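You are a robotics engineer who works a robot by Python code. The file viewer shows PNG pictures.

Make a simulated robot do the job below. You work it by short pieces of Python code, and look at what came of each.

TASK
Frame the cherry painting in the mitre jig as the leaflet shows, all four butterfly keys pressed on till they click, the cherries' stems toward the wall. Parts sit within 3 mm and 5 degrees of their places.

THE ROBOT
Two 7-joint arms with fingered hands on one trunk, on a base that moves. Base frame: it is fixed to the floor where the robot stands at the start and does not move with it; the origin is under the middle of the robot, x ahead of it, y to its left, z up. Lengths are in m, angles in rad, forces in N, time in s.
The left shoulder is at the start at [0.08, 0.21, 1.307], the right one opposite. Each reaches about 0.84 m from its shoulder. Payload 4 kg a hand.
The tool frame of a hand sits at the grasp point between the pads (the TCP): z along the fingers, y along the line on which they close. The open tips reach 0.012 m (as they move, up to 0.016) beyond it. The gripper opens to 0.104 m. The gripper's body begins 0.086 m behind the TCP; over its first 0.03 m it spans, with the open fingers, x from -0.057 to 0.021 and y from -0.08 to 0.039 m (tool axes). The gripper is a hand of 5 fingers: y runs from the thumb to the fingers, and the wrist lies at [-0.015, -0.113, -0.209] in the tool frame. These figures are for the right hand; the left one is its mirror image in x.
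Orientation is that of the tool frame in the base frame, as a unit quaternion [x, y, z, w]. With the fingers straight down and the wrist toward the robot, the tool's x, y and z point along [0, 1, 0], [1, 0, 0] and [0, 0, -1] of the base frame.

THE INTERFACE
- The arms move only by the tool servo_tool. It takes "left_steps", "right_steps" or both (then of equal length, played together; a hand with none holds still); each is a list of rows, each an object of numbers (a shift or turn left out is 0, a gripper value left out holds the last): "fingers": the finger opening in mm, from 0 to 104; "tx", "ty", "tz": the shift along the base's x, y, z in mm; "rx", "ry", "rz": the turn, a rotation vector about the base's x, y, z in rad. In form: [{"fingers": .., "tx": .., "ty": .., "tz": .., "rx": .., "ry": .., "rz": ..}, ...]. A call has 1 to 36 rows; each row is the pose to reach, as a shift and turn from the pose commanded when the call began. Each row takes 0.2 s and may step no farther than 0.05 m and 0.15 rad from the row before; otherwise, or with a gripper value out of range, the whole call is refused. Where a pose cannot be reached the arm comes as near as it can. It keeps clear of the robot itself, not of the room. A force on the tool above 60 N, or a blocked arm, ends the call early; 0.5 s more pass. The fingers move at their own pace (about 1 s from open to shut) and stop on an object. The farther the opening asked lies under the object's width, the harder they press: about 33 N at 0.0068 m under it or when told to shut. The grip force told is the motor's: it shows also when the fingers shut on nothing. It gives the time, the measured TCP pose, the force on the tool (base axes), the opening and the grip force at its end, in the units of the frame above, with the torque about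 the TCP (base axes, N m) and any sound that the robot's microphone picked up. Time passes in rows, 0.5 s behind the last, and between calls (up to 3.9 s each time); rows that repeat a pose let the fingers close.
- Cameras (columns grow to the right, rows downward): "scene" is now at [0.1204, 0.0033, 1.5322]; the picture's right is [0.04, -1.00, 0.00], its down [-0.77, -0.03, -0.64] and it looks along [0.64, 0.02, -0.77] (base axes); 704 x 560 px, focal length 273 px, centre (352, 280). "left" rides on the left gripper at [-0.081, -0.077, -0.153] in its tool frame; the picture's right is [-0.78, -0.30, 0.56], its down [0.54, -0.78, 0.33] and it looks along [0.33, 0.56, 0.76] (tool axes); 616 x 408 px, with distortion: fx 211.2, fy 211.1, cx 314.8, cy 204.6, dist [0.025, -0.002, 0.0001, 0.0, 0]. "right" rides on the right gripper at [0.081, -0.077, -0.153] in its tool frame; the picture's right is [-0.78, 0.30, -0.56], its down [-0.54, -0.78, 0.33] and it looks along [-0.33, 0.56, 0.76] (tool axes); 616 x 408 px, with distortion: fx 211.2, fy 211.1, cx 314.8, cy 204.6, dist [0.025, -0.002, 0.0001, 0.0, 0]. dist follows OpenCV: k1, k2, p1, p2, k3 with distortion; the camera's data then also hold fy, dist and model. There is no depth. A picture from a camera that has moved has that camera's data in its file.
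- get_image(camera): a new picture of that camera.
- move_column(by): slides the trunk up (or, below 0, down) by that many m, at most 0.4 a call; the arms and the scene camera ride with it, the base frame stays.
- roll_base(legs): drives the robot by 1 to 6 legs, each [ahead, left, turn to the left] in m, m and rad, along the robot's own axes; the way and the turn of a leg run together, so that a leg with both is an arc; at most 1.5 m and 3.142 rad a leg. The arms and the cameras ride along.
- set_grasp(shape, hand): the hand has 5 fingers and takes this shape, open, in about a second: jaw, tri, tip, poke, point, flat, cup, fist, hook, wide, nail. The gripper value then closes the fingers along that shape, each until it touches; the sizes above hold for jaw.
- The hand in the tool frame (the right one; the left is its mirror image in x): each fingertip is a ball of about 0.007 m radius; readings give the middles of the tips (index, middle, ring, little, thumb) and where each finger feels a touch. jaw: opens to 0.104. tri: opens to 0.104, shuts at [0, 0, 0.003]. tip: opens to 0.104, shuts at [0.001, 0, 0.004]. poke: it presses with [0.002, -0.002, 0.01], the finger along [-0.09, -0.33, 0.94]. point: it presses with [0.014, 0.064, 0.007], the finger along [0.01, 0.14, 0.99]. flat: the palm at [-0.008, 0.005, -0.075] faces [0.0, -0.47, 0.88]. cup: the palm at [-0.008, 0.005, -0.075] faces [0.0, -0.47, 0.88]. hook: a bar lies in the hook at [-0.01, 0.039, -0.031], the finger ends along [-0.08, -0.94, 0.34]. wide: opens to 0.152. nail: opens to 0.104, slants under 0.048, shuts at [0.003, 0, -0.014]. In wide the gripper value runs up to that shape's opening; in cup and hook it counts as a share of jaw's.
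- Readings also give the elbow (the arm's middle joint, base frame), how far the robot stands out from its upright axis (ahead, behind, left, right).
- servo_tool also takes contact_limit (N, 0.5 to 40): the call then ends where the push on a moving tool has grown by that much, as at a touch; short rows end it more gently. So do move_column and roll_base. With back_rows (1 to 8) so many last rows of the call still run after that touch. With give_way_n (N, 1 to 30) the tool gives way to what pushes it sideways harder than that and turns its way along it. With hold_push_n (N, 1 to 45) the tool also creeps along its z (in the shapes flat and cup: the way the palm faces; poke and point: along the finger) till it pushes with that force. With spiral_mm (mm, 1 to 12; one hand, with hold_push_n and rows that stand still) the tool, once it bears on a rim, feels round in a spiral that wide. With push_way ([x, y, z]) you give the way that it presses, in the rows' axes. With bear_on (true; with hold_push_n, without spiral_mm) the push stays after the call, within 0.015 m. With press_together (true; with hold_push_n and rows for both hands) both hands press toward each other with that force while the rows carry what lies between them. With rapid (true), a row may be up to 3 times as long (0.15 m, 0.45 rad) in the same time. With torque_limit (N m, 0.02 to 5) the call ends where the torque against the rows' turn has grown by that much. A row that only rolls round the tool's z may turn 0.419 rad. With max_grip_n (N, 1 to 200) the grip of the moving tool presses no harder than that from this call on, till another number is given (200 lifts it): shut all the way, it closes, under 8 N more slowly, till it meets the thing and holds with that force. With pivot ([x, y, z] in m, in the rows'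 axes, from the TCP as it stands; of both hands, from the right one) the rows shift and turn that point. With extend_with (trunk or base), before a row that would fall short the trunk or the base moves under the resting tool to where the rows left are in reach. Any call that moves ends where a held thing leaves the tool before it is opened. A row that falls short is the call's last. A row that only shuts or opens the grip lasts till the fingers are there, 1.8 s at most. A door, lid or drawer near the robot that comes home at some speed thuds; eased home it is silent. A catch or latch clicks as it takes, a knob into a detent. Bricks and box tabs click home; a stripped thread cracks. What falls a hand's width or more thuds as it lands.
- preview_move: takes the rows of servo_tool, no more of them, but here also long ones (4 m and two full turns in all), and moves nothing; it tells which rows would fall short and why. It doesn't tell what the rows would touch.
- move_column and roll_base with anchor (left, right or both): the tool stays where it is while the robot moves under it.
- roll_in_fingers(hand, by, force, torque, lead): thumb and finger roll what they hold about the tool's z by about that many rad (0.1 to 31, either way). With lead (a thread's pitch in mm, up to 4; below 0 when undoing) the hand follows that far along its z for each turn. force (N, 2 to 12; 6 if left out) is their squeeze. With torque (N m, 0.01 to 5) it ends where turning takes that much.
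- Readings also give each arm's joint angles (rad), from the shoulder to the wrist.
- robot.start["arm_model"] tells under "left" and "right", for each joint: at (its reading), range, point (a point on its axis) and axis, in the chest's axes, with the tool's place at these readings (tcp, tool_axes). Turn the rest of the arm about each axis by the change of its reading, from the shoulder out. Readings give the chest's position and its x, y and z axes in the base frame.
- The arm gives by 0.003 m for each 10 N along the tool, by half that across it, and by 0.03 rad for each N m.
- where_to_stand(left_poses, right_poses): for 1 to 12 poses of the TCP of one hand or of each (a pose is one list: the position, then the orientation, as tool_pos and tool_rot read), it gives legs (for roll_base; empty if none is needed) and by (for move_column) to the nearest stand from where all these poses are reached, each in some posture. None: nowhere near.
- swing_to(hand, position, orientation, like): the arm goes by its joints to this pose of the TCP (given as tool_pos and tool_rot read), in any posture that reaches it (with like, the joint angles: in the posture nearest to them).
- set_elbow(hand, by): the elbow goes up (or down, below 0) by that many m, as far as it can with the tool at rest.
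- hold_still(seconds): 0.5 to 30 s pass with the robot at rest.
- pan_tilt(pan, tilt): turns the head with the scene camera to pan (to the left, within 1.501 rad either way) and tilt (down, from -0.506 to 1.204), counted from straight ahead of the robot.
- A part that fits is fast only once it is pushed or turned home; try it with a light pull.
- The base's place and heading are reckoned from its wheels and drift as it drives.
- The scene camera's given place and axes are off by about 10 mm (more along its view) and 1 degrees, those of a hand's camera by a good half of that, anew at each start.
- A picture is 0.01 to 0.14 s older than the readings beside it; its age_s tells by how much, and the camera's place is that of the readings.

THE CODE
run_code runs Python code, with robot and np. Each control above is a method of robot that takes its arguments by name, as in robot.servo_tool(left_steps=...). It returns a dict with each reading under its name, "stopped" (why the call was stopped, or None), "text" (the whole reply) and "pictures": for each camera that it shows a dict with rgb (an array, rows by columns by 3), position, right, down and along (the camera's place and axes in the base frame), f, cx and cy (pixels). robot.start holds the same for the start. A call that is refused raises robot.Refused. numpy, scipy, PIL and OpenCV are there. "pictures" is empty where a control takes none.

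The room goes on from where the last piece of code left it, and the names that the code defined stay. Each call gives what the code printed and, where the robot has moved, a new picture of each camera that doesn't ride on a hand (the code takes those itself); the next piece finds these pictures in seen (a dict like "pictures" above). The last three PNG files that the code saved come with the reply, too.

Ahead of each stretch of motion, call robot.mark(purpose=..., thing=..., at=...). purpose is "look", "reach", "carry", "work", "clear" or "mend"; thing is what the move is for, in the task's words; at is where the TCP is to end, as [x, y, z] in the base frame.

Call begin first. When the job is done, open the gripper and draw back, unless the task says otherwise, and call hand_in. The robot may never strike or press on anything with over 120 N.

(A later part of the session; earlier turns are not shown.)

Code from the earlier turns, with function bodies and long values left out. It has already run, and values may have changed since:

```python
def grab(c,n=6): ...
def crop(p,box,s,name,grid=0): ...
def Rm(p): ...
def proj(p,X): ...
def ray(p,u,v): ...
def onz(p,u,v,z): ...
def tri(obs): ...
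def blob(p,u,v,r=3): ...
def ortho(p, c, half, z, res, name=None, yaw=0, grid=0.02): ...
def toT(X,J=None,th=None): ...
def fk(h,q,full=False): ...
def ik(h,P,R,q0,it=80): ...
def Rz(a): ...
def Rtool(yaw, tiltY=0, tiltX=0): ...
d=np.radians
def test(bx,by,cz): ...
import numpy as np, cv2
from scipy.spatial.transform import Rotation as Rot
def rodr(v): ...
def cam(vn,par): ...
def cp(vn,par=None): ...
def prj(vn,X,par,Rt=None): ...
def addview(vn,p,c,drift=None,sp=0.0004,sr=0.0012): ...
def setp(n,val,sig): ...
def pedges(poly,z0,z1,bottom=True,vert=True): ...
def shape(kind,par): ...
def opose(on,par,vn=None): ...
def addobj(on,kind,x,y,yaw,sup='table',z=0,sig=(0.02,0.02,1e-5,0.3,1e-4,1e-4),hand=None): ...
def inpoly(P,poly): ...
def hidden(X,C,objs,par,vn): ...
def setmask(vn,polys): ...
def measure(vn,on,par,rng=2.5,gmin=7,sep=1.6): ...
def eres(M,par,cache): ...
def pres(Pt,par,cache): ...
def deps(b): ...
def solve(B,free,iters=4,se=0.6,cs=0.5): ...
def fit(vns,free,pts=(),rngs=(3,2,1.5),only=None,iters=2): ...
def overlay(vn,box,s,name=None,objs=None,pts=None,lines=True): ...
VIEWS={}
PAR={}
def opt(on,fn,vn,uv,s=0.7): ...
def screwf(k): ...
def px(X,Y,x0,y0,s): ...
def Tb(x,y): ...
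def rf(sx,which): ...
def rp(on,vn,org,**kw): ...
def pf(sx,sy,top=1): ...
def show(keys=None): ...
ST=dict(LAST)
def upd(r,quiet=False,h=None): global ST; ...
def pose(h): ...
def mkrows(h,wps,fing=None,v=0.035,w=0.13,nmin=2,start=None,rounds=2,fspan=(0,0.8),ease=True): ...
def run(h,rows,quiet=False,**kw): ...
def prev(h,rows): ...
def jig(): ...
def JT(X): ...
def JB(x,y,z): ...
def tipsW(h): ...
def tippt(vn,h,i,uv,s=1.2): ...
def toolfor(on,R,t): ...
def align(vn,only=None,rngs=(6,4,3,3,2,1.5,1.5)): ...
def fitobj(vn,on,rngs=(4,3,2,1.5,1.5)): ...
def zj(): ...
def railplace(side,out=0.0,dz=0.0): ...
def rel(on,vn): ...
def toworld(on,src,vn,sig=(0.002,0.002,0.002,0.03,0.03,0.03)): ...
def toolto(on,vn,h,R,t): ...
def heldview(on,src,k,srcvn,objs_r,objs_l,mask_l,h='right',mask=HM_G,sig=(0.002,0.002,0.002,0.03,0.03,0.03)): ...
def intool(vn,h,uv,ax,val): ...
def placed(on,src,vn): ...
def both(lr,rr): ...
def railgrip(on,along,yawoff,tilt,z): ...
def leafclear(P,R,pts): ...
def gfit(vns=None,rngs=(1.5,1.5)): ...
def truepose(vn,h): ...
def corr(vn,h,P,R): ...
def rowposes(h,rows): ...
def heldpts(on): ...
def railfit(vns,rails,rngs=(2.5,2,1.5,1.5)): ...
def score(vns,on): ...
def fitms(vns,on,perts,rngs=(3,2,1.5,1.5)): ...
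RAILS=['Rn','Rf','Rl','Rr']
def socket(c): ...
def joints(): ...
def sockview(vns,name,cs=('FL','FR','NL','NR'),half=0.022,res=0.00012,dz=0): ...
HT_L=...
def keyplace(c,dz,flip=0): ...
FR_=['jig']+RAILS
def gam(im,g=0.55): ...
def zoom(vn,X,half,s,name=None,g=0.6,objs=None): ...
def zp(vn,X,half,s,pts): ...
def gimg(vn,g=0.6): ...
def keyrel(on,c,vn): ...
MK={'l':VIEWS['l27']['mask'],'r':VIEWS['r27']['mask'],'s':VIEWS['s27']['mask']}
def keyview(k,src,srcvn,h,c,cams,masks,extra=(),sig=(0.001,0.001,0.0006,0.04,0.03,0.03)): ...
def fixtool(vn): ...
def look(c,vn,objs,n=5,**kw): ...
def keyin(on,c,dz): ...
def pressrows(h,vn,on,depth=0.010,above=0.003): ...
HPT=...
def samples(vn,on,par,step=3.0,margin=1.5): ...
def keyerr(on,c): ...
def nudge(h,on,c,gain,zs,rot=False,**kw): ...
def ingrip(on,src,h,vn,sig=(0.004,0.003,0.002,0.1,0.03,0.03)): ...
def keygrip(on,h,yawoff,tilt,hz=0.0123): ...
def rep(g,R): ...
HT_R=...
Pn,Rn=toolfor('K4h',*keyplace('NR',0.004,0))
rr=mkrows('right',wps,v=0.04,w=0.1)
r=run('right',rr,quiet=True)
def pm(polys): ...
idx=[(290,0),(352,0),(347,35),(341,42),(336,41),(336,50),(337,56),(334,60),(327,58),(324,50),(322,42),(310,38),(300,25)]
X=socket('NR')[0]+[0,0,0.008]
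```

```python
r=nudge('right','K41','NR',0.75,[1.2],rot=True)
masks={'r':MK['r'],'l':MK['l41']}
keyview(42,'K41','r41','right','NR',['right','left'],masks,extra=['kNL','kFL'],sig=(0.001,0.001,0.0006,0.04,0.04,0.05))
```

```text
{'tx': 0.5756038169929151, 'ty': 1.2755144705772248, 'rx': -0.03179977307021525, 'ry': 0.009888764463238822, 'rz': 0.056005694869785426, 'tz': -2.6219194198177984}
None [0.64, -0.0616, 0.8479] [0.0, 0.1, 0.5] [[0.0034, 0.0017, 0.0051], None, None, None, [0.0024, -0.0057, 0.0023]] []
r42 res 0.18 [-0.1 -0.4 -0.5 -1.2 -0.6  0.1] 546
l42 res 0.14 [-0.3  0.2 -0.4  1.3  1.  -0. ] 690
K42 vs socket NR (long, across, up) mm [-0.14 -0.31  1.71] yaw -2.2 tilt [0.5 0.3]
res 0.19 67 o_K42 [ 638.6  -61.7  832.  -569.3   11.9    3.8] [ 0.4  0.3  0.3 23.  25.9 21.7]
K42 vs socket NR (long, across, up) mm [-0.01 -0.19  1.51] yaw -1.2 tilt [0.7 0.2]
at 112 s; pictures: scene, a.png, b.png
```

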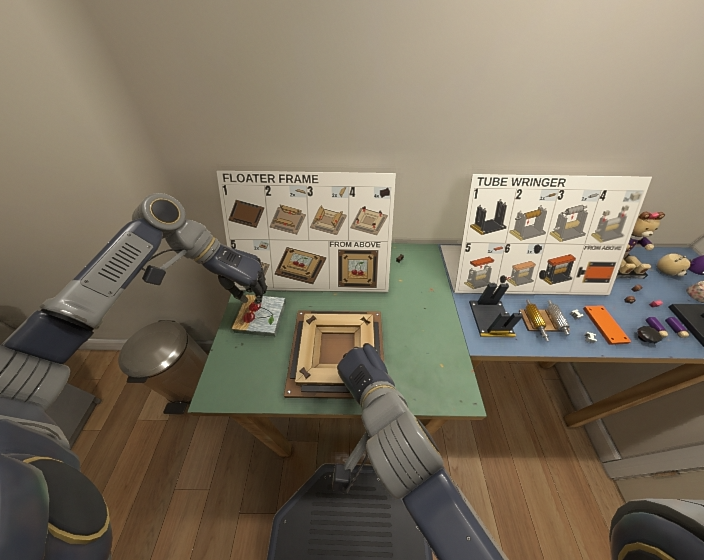

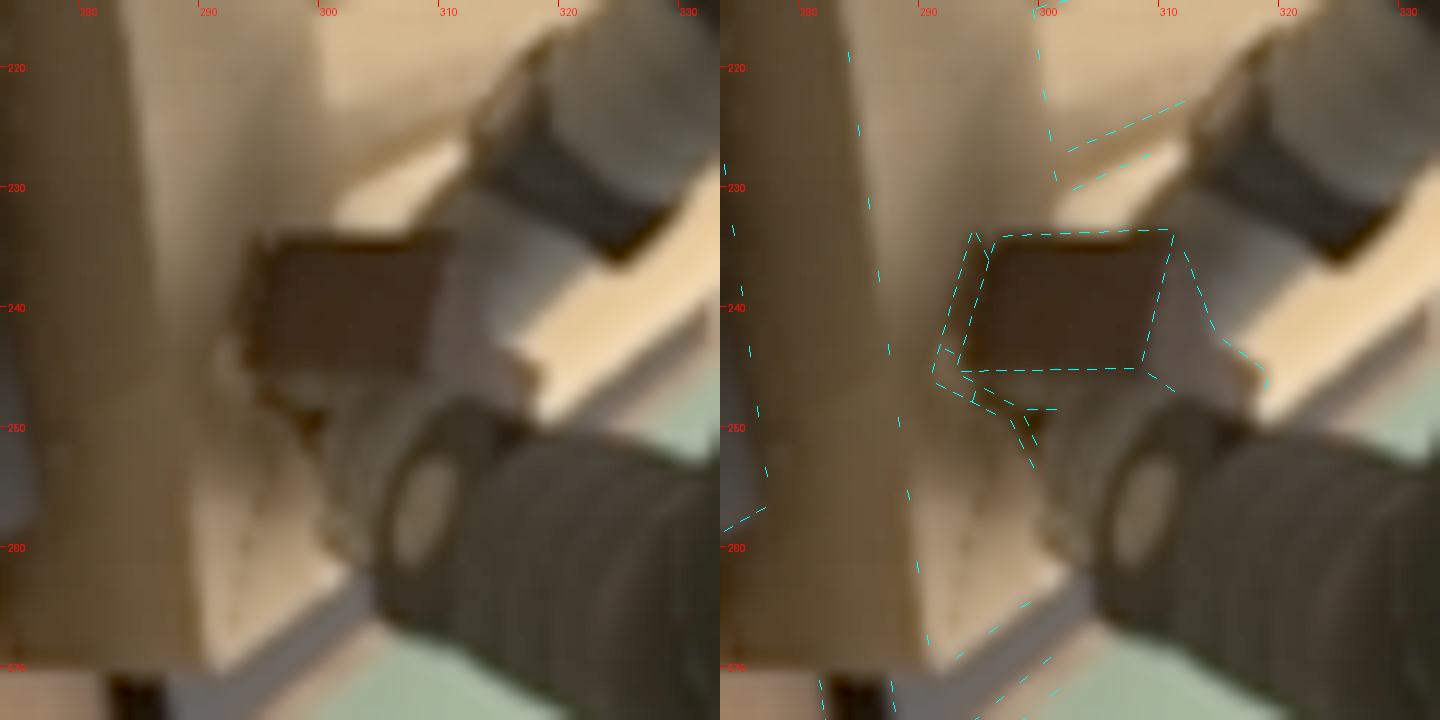

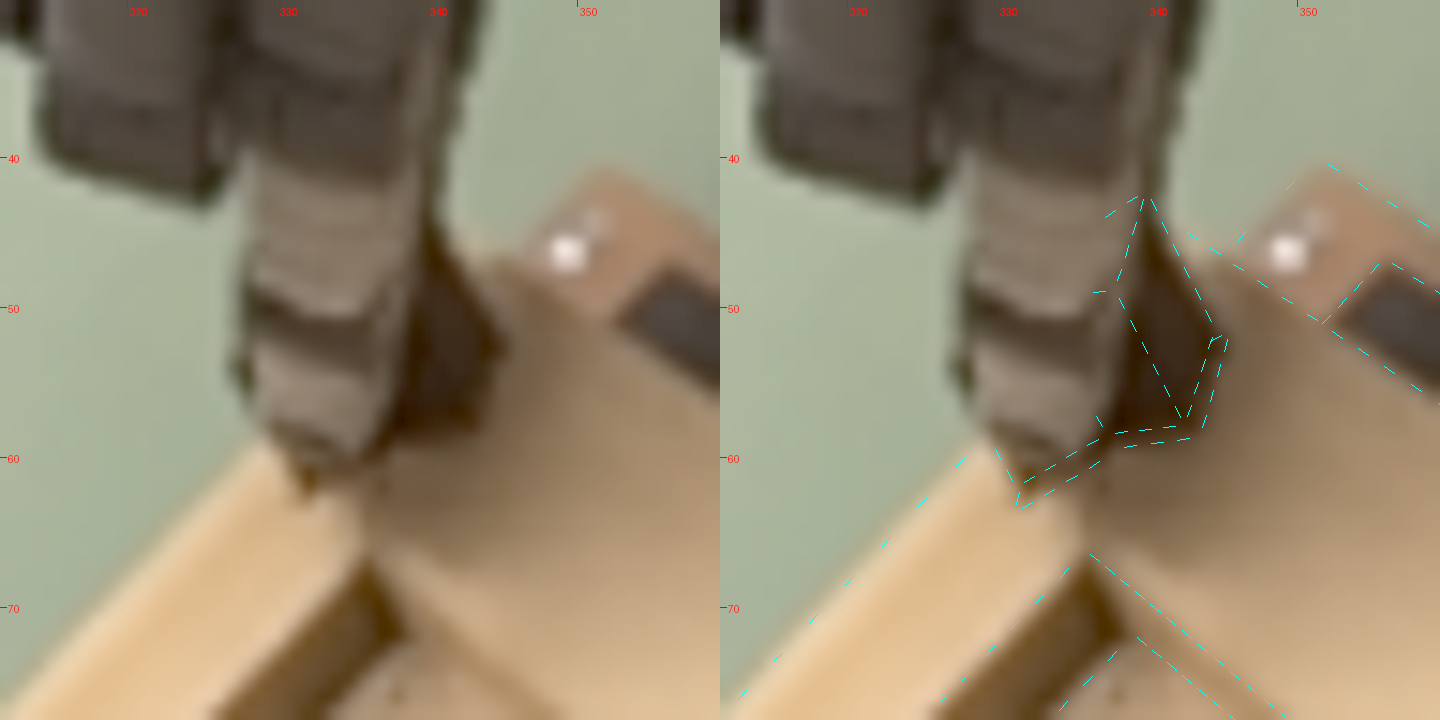

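```python
r=nudge('right','K42','NR',0.5,[0.3,-0.6,-1.5,-2.5,-3.5],contact_limit=2)
keyview(43,'K42','r42','right','NR',['right','left'],masks,extra=['kNL','kFL'],sig=(0.001,0.001,0.001,0.04,0.06,0.1))
```

```text
{'tx': 0.056043201364763824, 'ty': 0.07953672147883659, 'tz': -5.007860324223564}
stopped in row 5 (right hand): the force on the tool changed by as much as was asked; the commanded pose now lies on the row's line, as far along as the tool got [0.6392, -0.0612, 0.8466] [-1.1, 0.8, 1.0] [[0.0025, 0.0021, 0.0034], None, None, None, [0.0029, -0.0058, 0.0034]] []
r43 res 0.17 [ 0.3  0.3 -0.3 -0.   0.1  0.6] 522
l43 res 0.14 [-0.3  0.2 -0.3  1.3  1.  -0. ] 688
K43 vs socket NR (long, across, up) mm [-0.66 -0.14 -1.68] yaw -3.3 tilt [1.3 0.3]
res 0.18 57 o_K43 [ 638.   -61.7  828.8 -568.6  -18.5   -6.7] [ 0.3  0.3  0.3 25.7 29.9 22.3]
K43 vs socket NR (long, across, up) mm [-0.55 -0.48 -1.66] yaw -1.2 tilt [-1.1 -0.4]
at 114 s; pictures: scene, a.png, b.png
```

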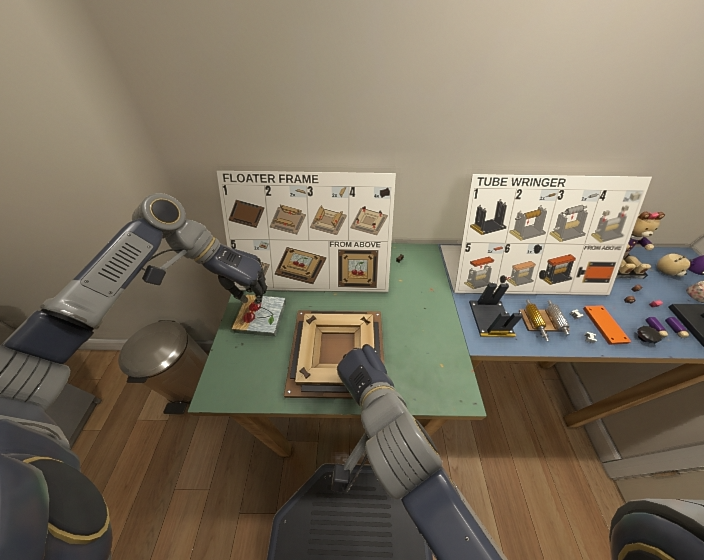

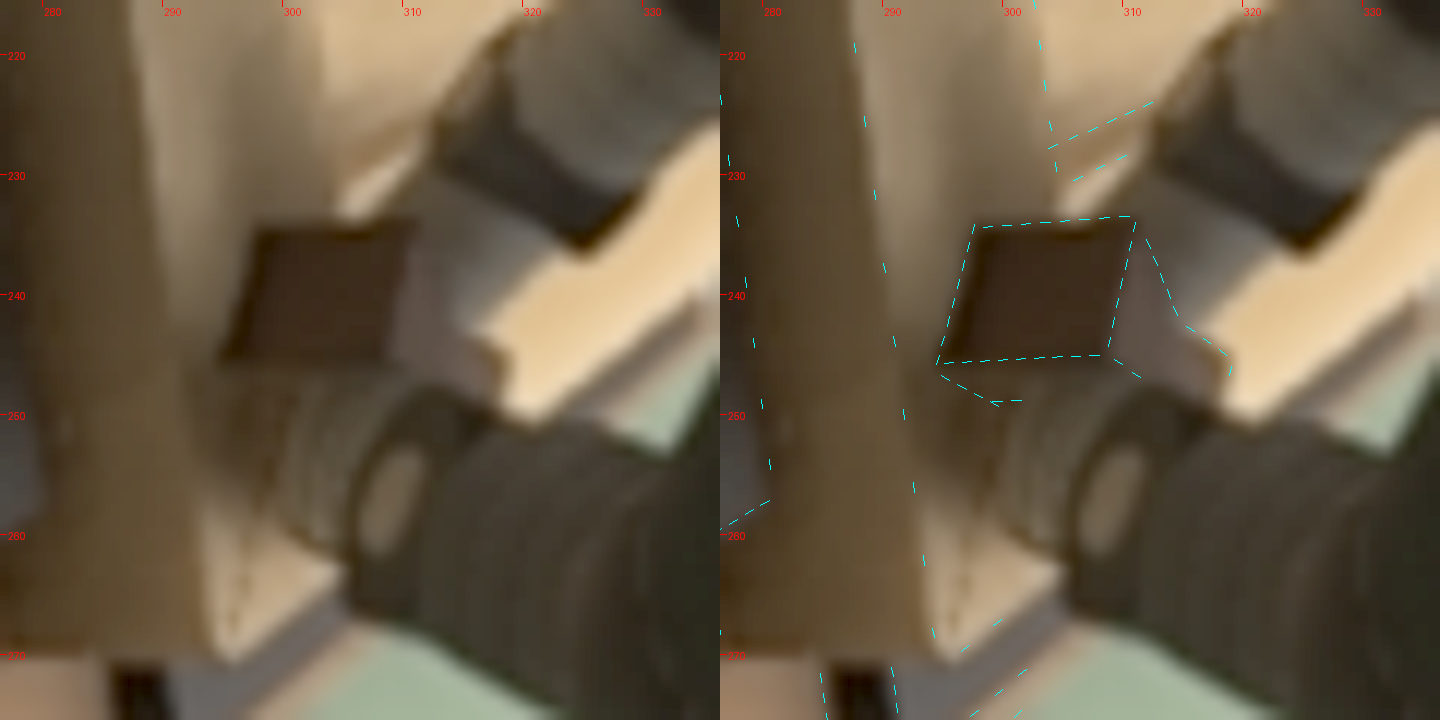

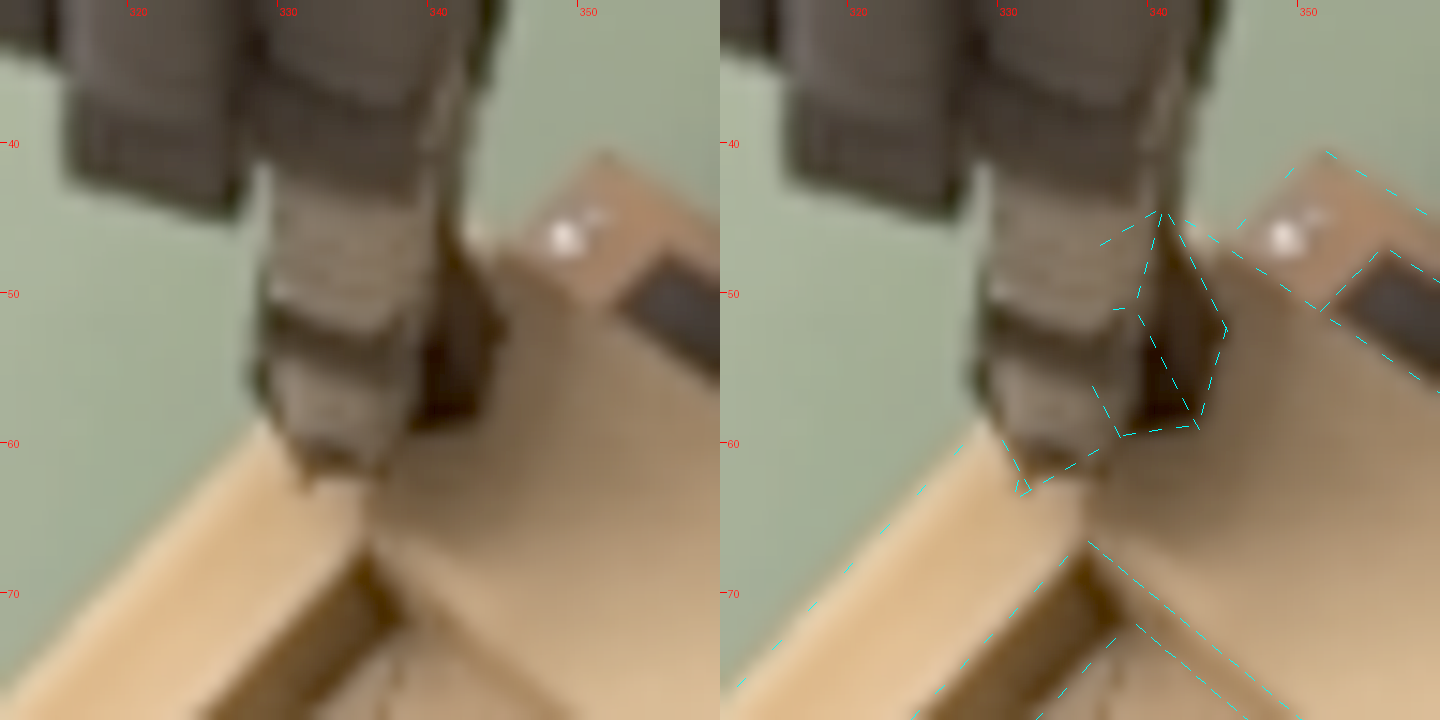

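```python
r=nudge('right','K43','NR',0.4,[-2.5,-3.3,-4.0],contact_limit=4)
keyview(44,'K43','r43','right','NR',['right','left'],masks,extra=['kNL','kFL'],sig=(0.001,0.001,0.001,0.04,0.06,0.1))
print(r['right_moment'])
```

```text
{'tx': 0.2857316664932164, 'ty': 0.04927272677638097, 'tz': -2.3448160205766753}
None [0.6394, -0.0605, 0.8452] [-0.1, 0.0, 2.2] [[0.0036, 0.0022, 0.0043], None, None, None, [0.0015, -0.0068, 0.0049]] []
r44 res 0.21 [-0.3  0.1  0.3  0.4 -0.9  0.7] 519
l44 res 0.16 [-0.4  0.3 -0.2  0.9  0.9 -0.3] 690
K44 vs socket NR (long, across, up) mm [-0.44  0.38 -2.15] yaw -3.7 tilt [-0.3 -0.2]
res 0.14 54 o_K44 [ 638.2  -61.1  828.6 -564.9  -28.5  -16. ] [ 0.3  0.3  0.3 24.2 29.  22.2]
K44 vs socket NR (long, across, up) mm [-0.62  0.08 -1.86] yaw -0.9 tilt [-1.6 -0.9]
[0.01, -0.03, 0.0]
at 115 s; pictures: scene, a.png, b.png
```

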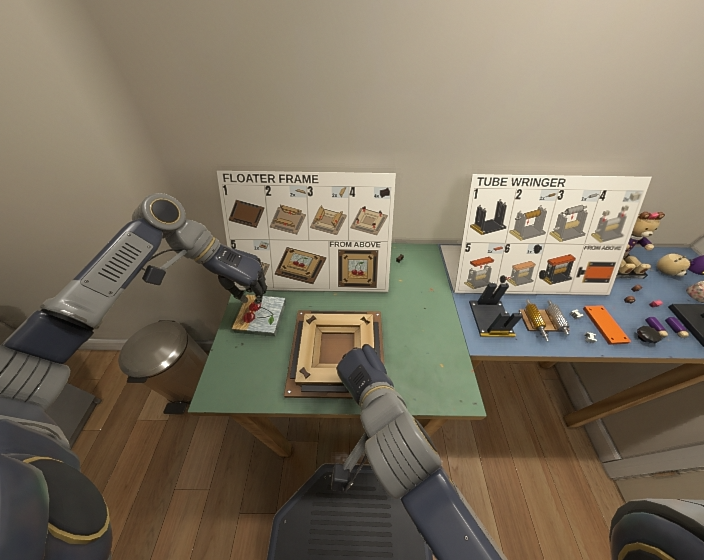

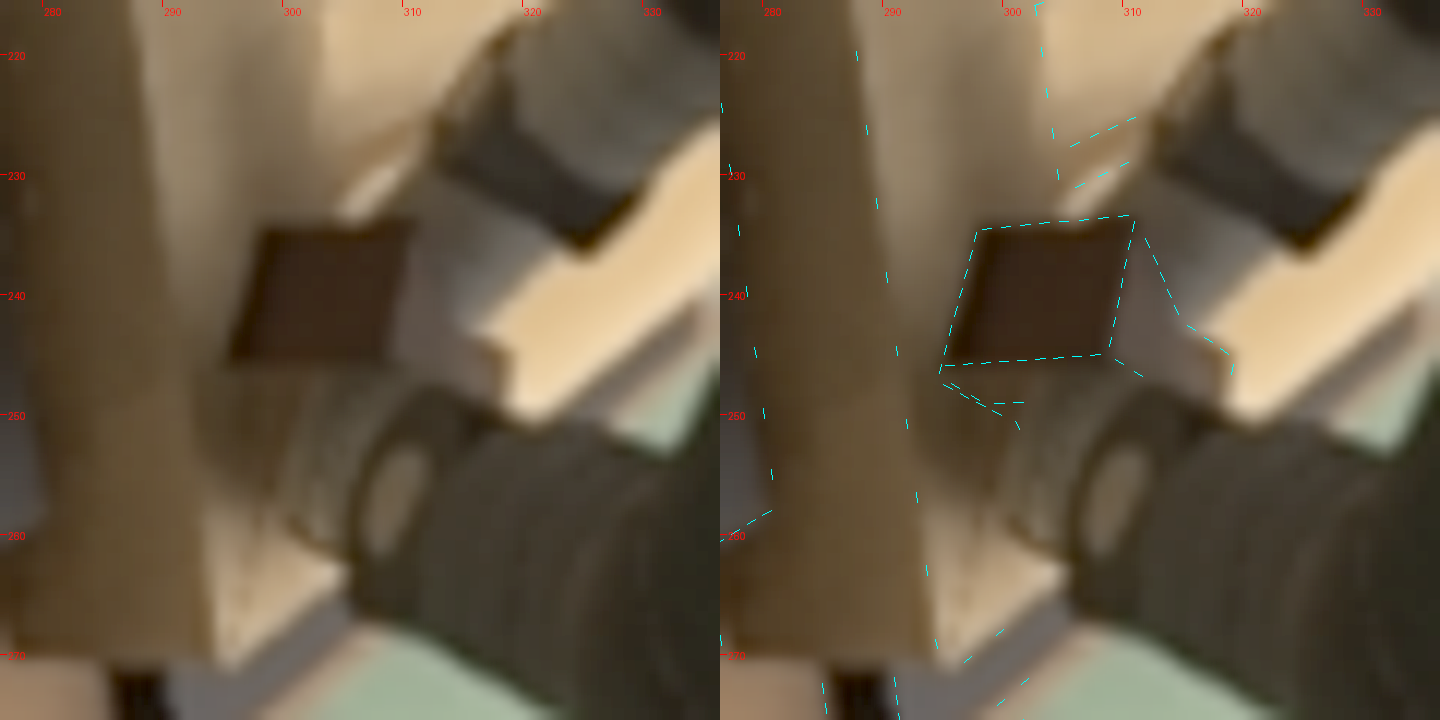

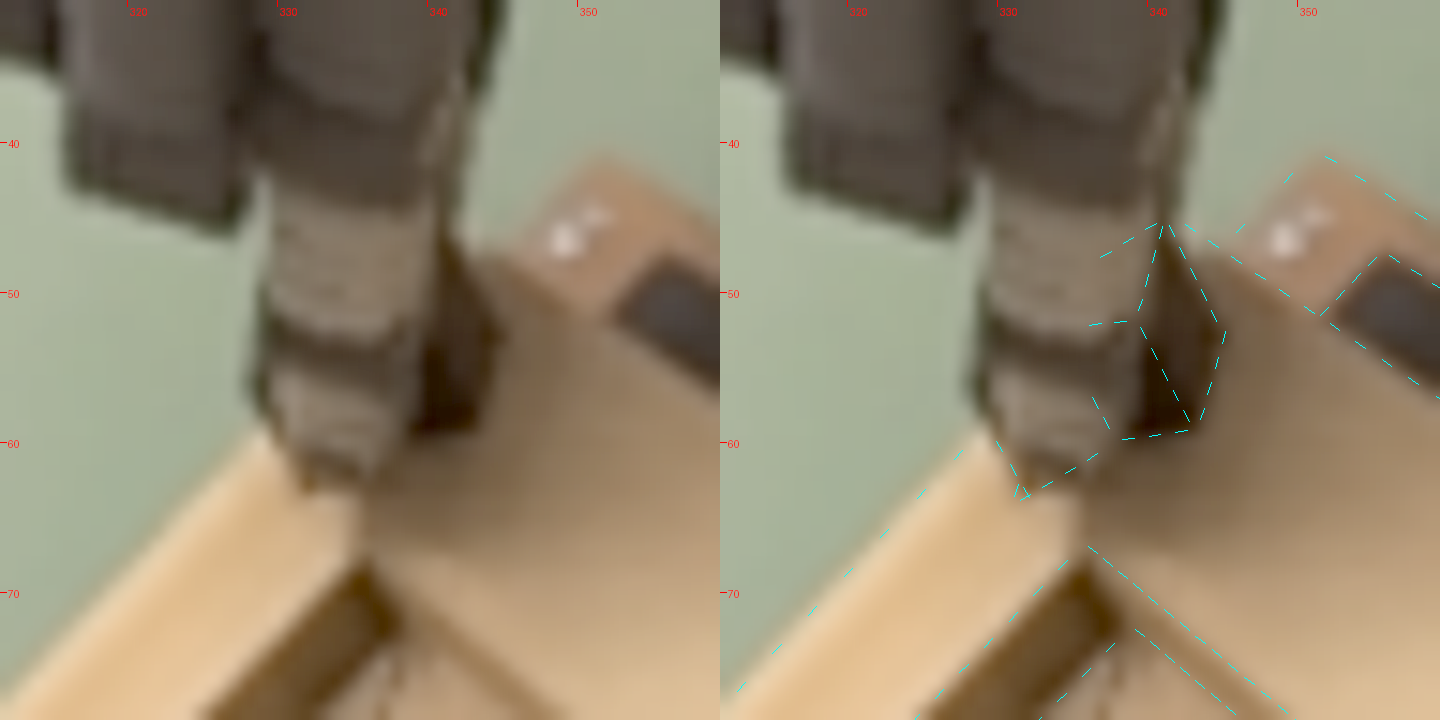

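```python
rows=[dict(fingers=14,tz=0.6),dict(fingers=14,tz=1.2),dict(fingers=14,tz=2.0),dict(fingers=14,tz=6.0),dict(fingers=14,tz=10.0)]
r=run('right',rows,quiet=True); print(r['stopped'],r['right_tool_pos'],r['right_ft_force'],r['right_grip_width'],r.get('right_touch'),[l for l in r['text'].split('\n') if 'heard' in l])
keyin('kNR','NR',-0.008)
look('right','r45',FR_+['kNL','kFL','kNR'],n=10); setmask('r45',[HT_R]); align('r45',only=FR_,rngs=(4,3,2,1.5,1.5)); gimg('r45')
look('left','l45',FR_+['kNL','kFL','kNR'],n=10); VIEWS['l45']['mask']=MK['l41']; align('l45',only=FR_,rngs=(4,3,2,1.5,1.5)); gimg('l45')
X=socket('NR')[0]+[0,0,0.008]
zoom('r45',X,30,11,'a.png',g=0.45); zoom('l45',X,16,21,'b.png',g=0.5)
```

```text
None [0.6402, -0.058, 0.8538] [-0.4, 1.2, 0.0] 0.0165 None []
r45 res 0.21 [-0.5 -0.7 -0.6 -1.4  0.6 -0. ] 552
l45 res 0.17 [-0.4  0.3 -0.2  1.2  0.9 -0.3] 693
at 117 s; pictures: scene, a.png, b.png
```

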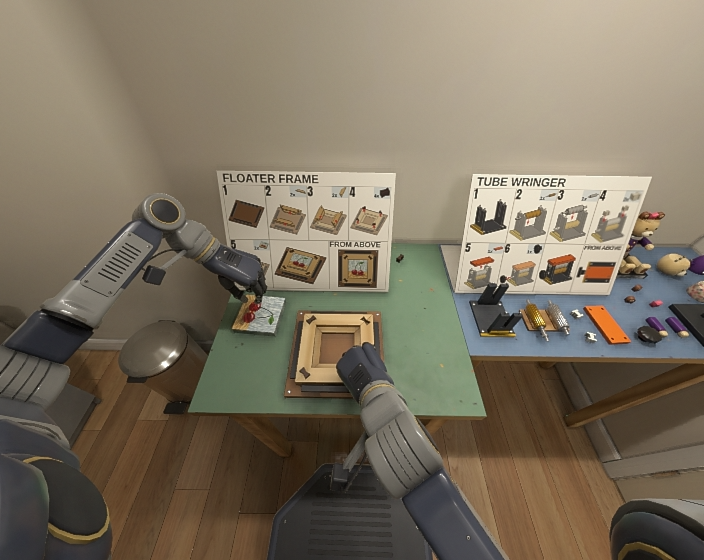

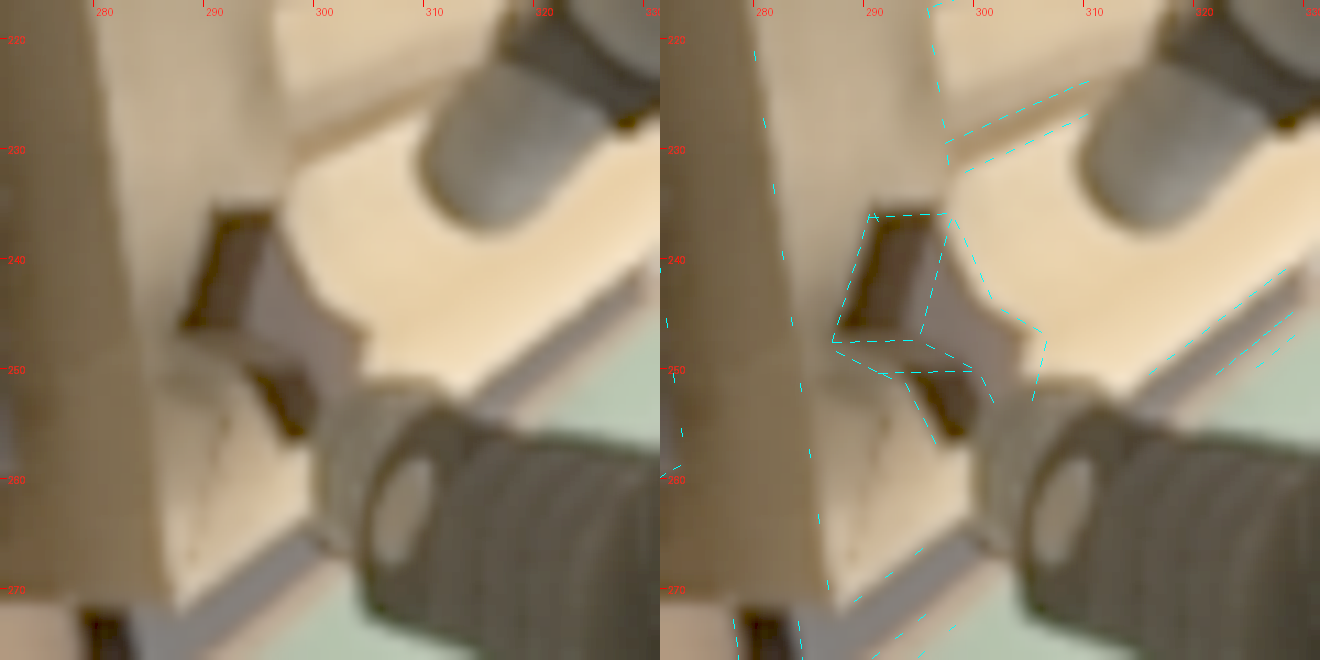

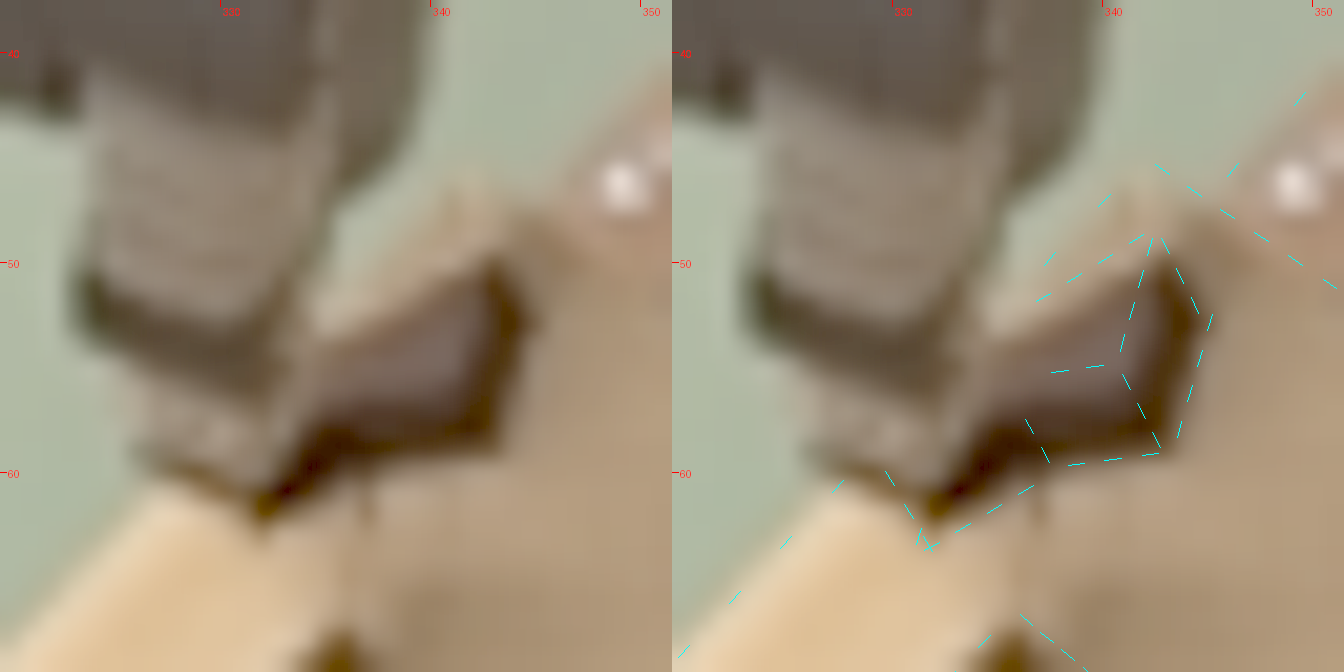

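```python
fitobj(['r45','l45'],'kNR',rngs=(2.5,2,1.5,1.5)); keyrel('kNR','NR','r45')
def overkey(h,vn,on,Rp,above=0.003,n=4):
    R,t=opose(on,PAR); top=t+R@np.array([0,0,PAR['d_key'][3]]); Pt,Rt=truepose(vn,h); f=np.array(ST[h+'_fingertips'][0])
    a=Pt+Rt@f; b=top+[0,0,0.0073+above]; rv=Rot.from_matrix(Rp@Rt.T).as_rotvec(); rows=[]
    for s in np.interp(np.arange(1,n+1)/n,[0,0.25,0.75,1],[0,0.2,0.87,1]):
        Q=rodr(rv*s); tip=a+(b-a)*np.array([s,s,s*s]); dp=(tip-Q@Rt@f-Pt)*1000
        rows.append(dict(zip(('tx','ty','tz','rx','ry','rz'),map(float,np.r_[dp,rv*s]))))
    print('tip from',a,'to',b); return rows
Rp=Rtool(jig()[1]+d(40),d(-12))
rows=overkey('right','r45','kNR',Rp,above=0.004,n=5)
for P,R in rowposes('right',rows): print(np.round(P,4),np.round([(P+R@np.array(q))[2]-0.8304 for q in np.array(ST['right_fingertips'])[[0,4]]],4))
print(robot.preview_move(right_steps=rows)['text'][:40])
robot.mark(purpose='work',thing='third butterfly key',at=[float(x) for x in rowposes('right',rows)[-1][0]-[0,0,0.005]])
r=run('right',rows,quiet=True); print(r['stopped'],r['right_tool_pos'],r['right_ft_force'],r.get('right_touch'))
look('right','r46',FR_+['kNL','kFL','kNR'],n=8); setmask('r46',[HT_R]); align('r46',only=FR_,rngs=(4,3,2,1.5,1.5))
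pr=pressrows('right','r46','kNR',depth=0.011); print(pr[1],pr[-1])
if np.hypot(pr[-1]['tx'],pr[-1]['ty'])<4:
    r=run('right',pr,quiet=True,contact_limit=20); print(r['stopped'],r['right_tool_pos'],r['right_ft_force'],r.get('right_touch'),[l for l in r['text'].split('\n') if 'heard' in l])
look('left','l47',FR_+['kNL','kFL','kNR'],n=10); VIEWS['l47']['mask']=MK['l41']; align('l47',only=FR_,rngs=(4,3,2,1.5,1.5))
look('right','r47',FR_+['kNL','kFL','kNR'],n=8); setmask('r47',[HT_R]); align('r47',only=FR_,rngs=(4,3,2,1.5,1.5))
zoom('r47',X,30,11,'a.png',g=0.45); zoom('l47',X,16,21,'b.png',g=0.5)
```

```text
res 0.10 50 o_kNR [ 638.5  -61.3  820.9 -555.4  -22.    -9. ] [ 0.3  0.3  0.2 15.7 22.4 16.6]
kNR vs socket NR (long, across, up) mm [-0.25  0.16 -9.56] yaw -0.4 tilt [-1.3 -0.5]
tip from [ 0.6467 -0.0472  0.8505] to [ 0.6386 -0.0609  0.8479]
[ 0.6389 -0.0601  0.854 ] [0.0206 0.0187]
[ 0.637  -0.0634  0.8542] [0.0202 0.0192]
[ 0.635  -0.067   0.8539] [0.0195 0.0195]
[ 0.6333 -0.07    0.8534] [0.0186 0.0194]
[ 0.6325 -0.0714  0.8531] [0.018  0.0193]
every row is in reach
right fingertips a
None [0.6334, -0.0732, 0.8527] [-0.1, 0.5, 1.6] None
r46 res 0.21 [ 0.3 -1.3 -0.2 -1.6 -1.2 -1.3] 570
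{'tx': -2.113522670776913, 'ty': 1.3831554863389384, 'tz': -2.846421636419019} {'tx': -2.113522670776913, 'ty': 1.3831554863389384, 'tz': -16.84642163641902}
stopped in row 9 (right hand): the force on the tool changed by as much as was asked; the commanded pose now lies on the row's line, as far along as the tool got [0.6308, -0.0705, 0.8476] [-0.4, 0.2, -0.4] [[-0.0005, 0.0166, 0.0116], None, None, None, None] ['heard: snap']
l47 res 0.15 [-0.3  0.2 -0.3  1.2  0.8 -0.1] 692
r47 res 0.19 [ 0.2 -0.1  0.  -0.1 -0.8  0.8] 532
at 121 s; pictures: scene, a.png, b.png
```

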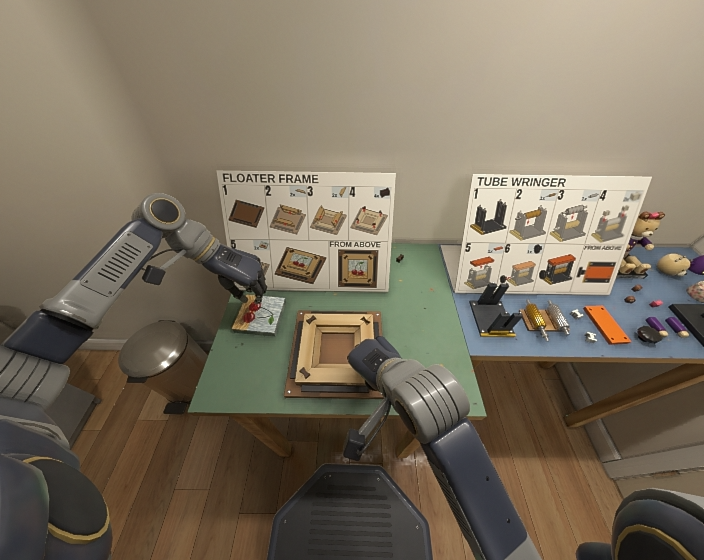

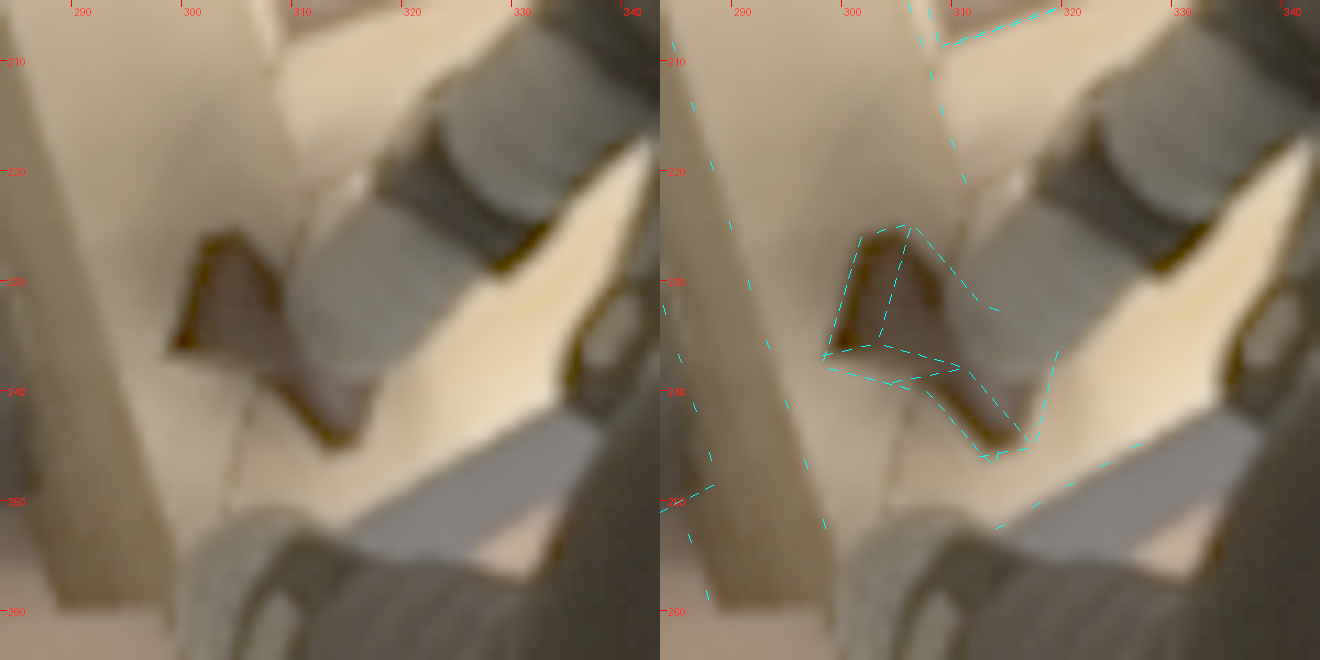

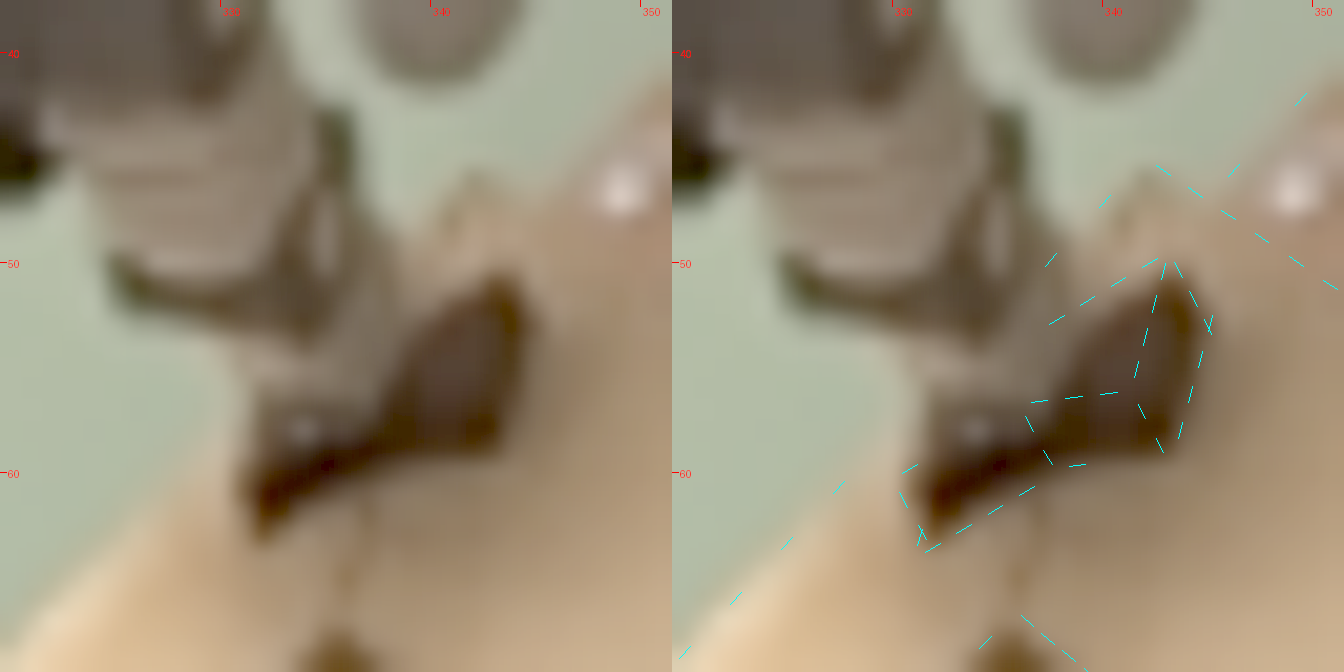

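```python
keyin('kNR','NR',-0.0104)
for tl in(28,31,34):
    g3,R3=keygrip('k3','right',0,d(tl),hz=0.0125); print(tl,JT(g3)); rep(g3,R3)
g3,R3=keygrip('k3','right',0,d(33),hz=0.0125)
P0,R0=pose('right'); pre=g3+[0,0,0.017]
Rm_=Rtool(PAR['o_k3'][3]+d(5),d(31))
wps=[(P0+[0.003,-0.003,0.025],R0),(JB(0.12,-0.175,0.885),Rm_),(JB(0.275,-0.18,0.858),R3),(pre,R3)]
rr=mkrows('right',wps,fing=34,v=0.04,w=0.145,fspan=(0.1,0.6))
HPE=[((q[0],q[1]+np.sign(q[1])*0.009*(q[2]>-0.04),q[2]),r_) for q,r_ in HPT]
for P,R in rowposes('right',rr): c=leafclear(P,R,HPE); print(np.round(JT(P),3),c.min(),c.argmin(),'low %.3f'%min((P+R@np.array(q))[2]-r_ for q,r_ in HPE))
print(robot.preview_move(right_steps=rr)['text'][:600])
```

```text
28 [ 0.2961 -0.1756  0.8156]
 leaf [48. 58. 71. 77. 66. 77. 71. 46. 25. 21. 21. 37. 56. 88. 10.] maxx 0.333 low(others) 0.816 wrist [ 0.1384 -0.1936  0.9931] cam [ 0.2353 -0.1284  0.9888]
31 [ 0.296  -0.1757  0.8155]
 leaf [48. 59. 72. 77. 67. 78. 70. 44. 25. 22. 23. 41. 61. 93. 15.] maxx 0.332 low(others) 0.816 wrist [ 0.1327 -0.2009  0.9869] cam [ 0.2296 -0.1356  0.9884]
34 [ 0.2959 -0.1758  0.8154]
 leaf [48. 59. 73. 74. 68. 79. 69. 42. 25. 23. 26. 45. 65. 97. 21.] maxx 0.331 low(others) 0.816 wrist [ 0.1272 -0.2079  0.9803] cam [ 0.2239 -0.1428  0.9875]
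[-0.069 -0.077  0.867] 212.0 1 low 0.856
[-0.052 -0.085  0.873] 199.0 1 low 0.861
[-0.04  -0.092  0.875] 187.0 1 low 0.862
[-0.021 -0.102  0.876] 170.0 1 low 0.862
[-0.002 -0.112  0.877] 153.0 1 low 0.863
[ 0.017 -0.121  0.878] 137.0 1 low 0.864
[ 0.036 -0.131  0.88 ] 121.0 1 low 0.865
[ 0.055 -0.141  0.881] 106.0 1 low 0.867
[ 0.074 -0.151  0.882] 95.0 1 low 0.869
[ 0.092 -0.161  0.883] 87.0 0 low 0.871
[ 0.11  -0.168  0.883] 79.0 0 low 0.872
[ 0.139 -0.174  0.881] 66.0 0 low 0.871
[ 0.178 -0.177  0.875] 49.0 8 low 0.864
[ 0.216 -0.178  0.868] 25.0 8 low 0.858
[ 0.255 -0.179  0.861] 21.0 9 low 0.850
[ 0.288 -0.177  0.842] 19.0 9 low 0.831
[ 0.296 -0.176  0.832] 17.0 9 low 0.822
every row is in reach
right fingertips at the last pose, as now bent (base frame): [[1.029, -0.091, 0.829], [0.997, -0.116, 0.867], [0.987, -0.131, 0.865], [0.98, -0.142, 0.864], [1.001, -0.079, 0.83]]
at 121 s; pictures: scene
```

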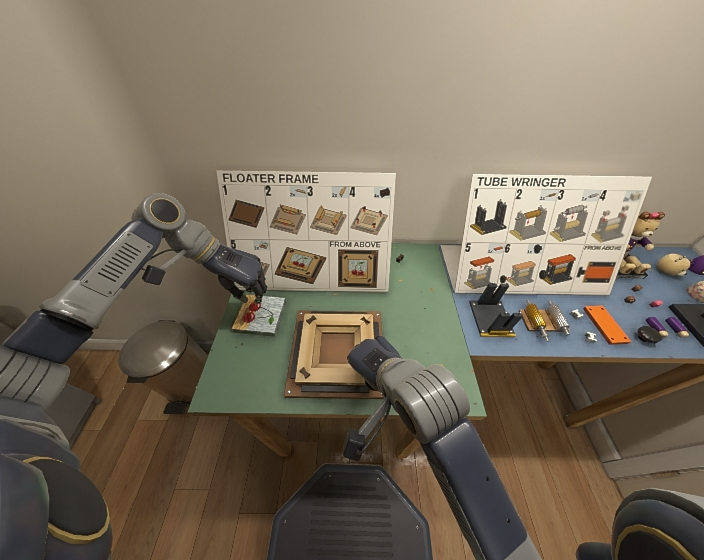

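```python
from scipy.optimize import least_squares
def backp(vn,u,z):
    s=least_squares(lambda x: prj(vn,np.array([x[0],x[1],z]),PAR)-np.array(u),[0.95,-0.05]); return JT(np.array([*s.x,z]))
for u in[(105,0),(200,72),(314,160),(300,314),(120,405)]: print(u,np.round(backp('r38',u,0.8),3))
pts=[JB(0.17+0.58*(z-0.8),-0.130,z) for z in np.linspace(0.8,1.06,27)]
overlay('r38',(0,0,616,200),2,'a.png',pts=pts)
look('scene','s48',FR_,n=3); overlay('s48',(340,160,480,310),7,'b.png',pts=pts)
```

```text
(105, 0) [ 0.177 -0.13   0.8  ]
(200, 72) [ 0.22  -0.129  0.8  ]
(314, 160) [ 0.367 -0.129  0.8  ]
(300, 314) [ 0.366 -0.305  0.8  ]
(120, 405) [ 0.214 -0.304  0.8  ]
at 121 s; pictures: a.png, b.png
```

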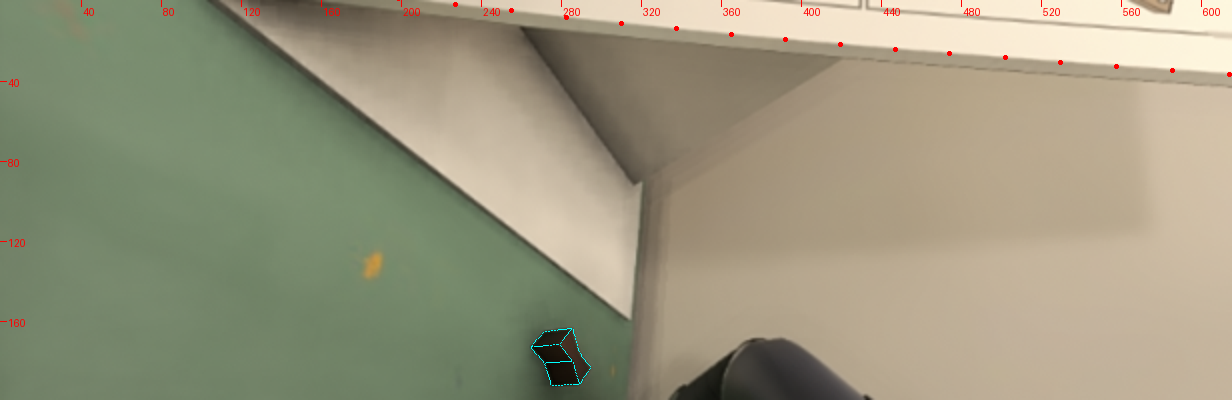

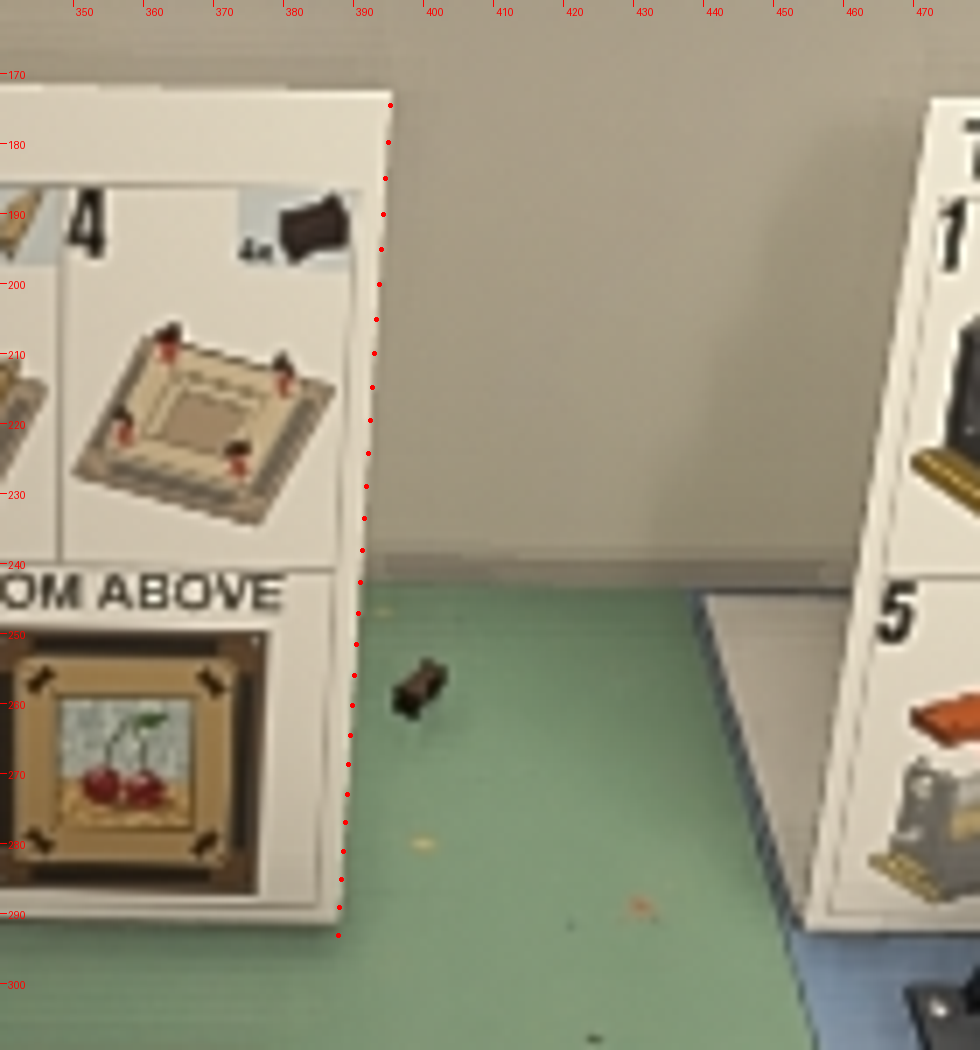

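```python
g3,R3=keygrip('k3','right',0,d(35),hz=0.0125)
P0,R0=pose('right'); pre=g3+[0,0,0.017]
Rm_=Rtool(PAR['o_k3'][3]+d(8),d(30))
wps=[(P0+[0.003,-0.003,0.025],R0),(JB(0.13,-0.185,0.885),Rm_),(JB(0.277,-0.188,0.858),R3),(pre,R3)]
rr=mkrows('right',wps,fing=33,v=0.04,w=0.145,fspan=(0.1,0.6))
print([ (leafclear(P,R,HPE).min()) for P,R in rowposes('right',rr)])
t=robot.preview_move(right_steps=rr)['text']; print(t[:40])
assert t.startswith('every row')
robot.mark(purpose='reach',thing='fourth butterfly key',at=[float(x) for x in g3])
r=run('right',rr,quiet=True); print(r['stopped'],r['right_tool_pos'],pre,r['right_ft_force'],r['right_grip_width'],r['right_fingertips'],r['right_elbow'])
look('right','r49',['k3'],n=10); look('left','l49',FR_+['kNL','kFL','kNR','P'],n=10); VIEWS['l49']['mask']=MK['lo']
overlay('r49',(0,0,616,408),2,'a.png'); zoom('r49',opose('k3',PAR)[1]+[0,0,0.012],30,11,'b.png',g=0.5)
```

```text
[np.float64(212.0), np.float64(199.0), np.float64(186.0), np.float64(168.0), np.float64(151.0), np.float64(133.0), np.float64(116.0), np.float64(101.0), np.float64(90.0), np.float64(84.0), np.float64(78.0), np.float64(69.0), np.float64(51.0), np.float64(33.0), np.float64(29.0), np.float64(22.0), np.float64(18.0)]
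every row is in reach
right fingertips a
None [1.014, -0.0841, 0.8338] [ 1.0148 -0.0848  0.8324] [0.5, 0.8, -0.6] 0.0328 [[0.0002, 0.0236, 0.0038], [-0.0088, -0.0041, -0.0468], [-0.0242, -0.007, -0.0554], [-0.0372, -0.0095, -0.0617], [0.0002, -0.0239, 0.0035]] [0.5982, -0.2962, 0.9303]
at 125 s; pictures: scene, a.png, b.png
```

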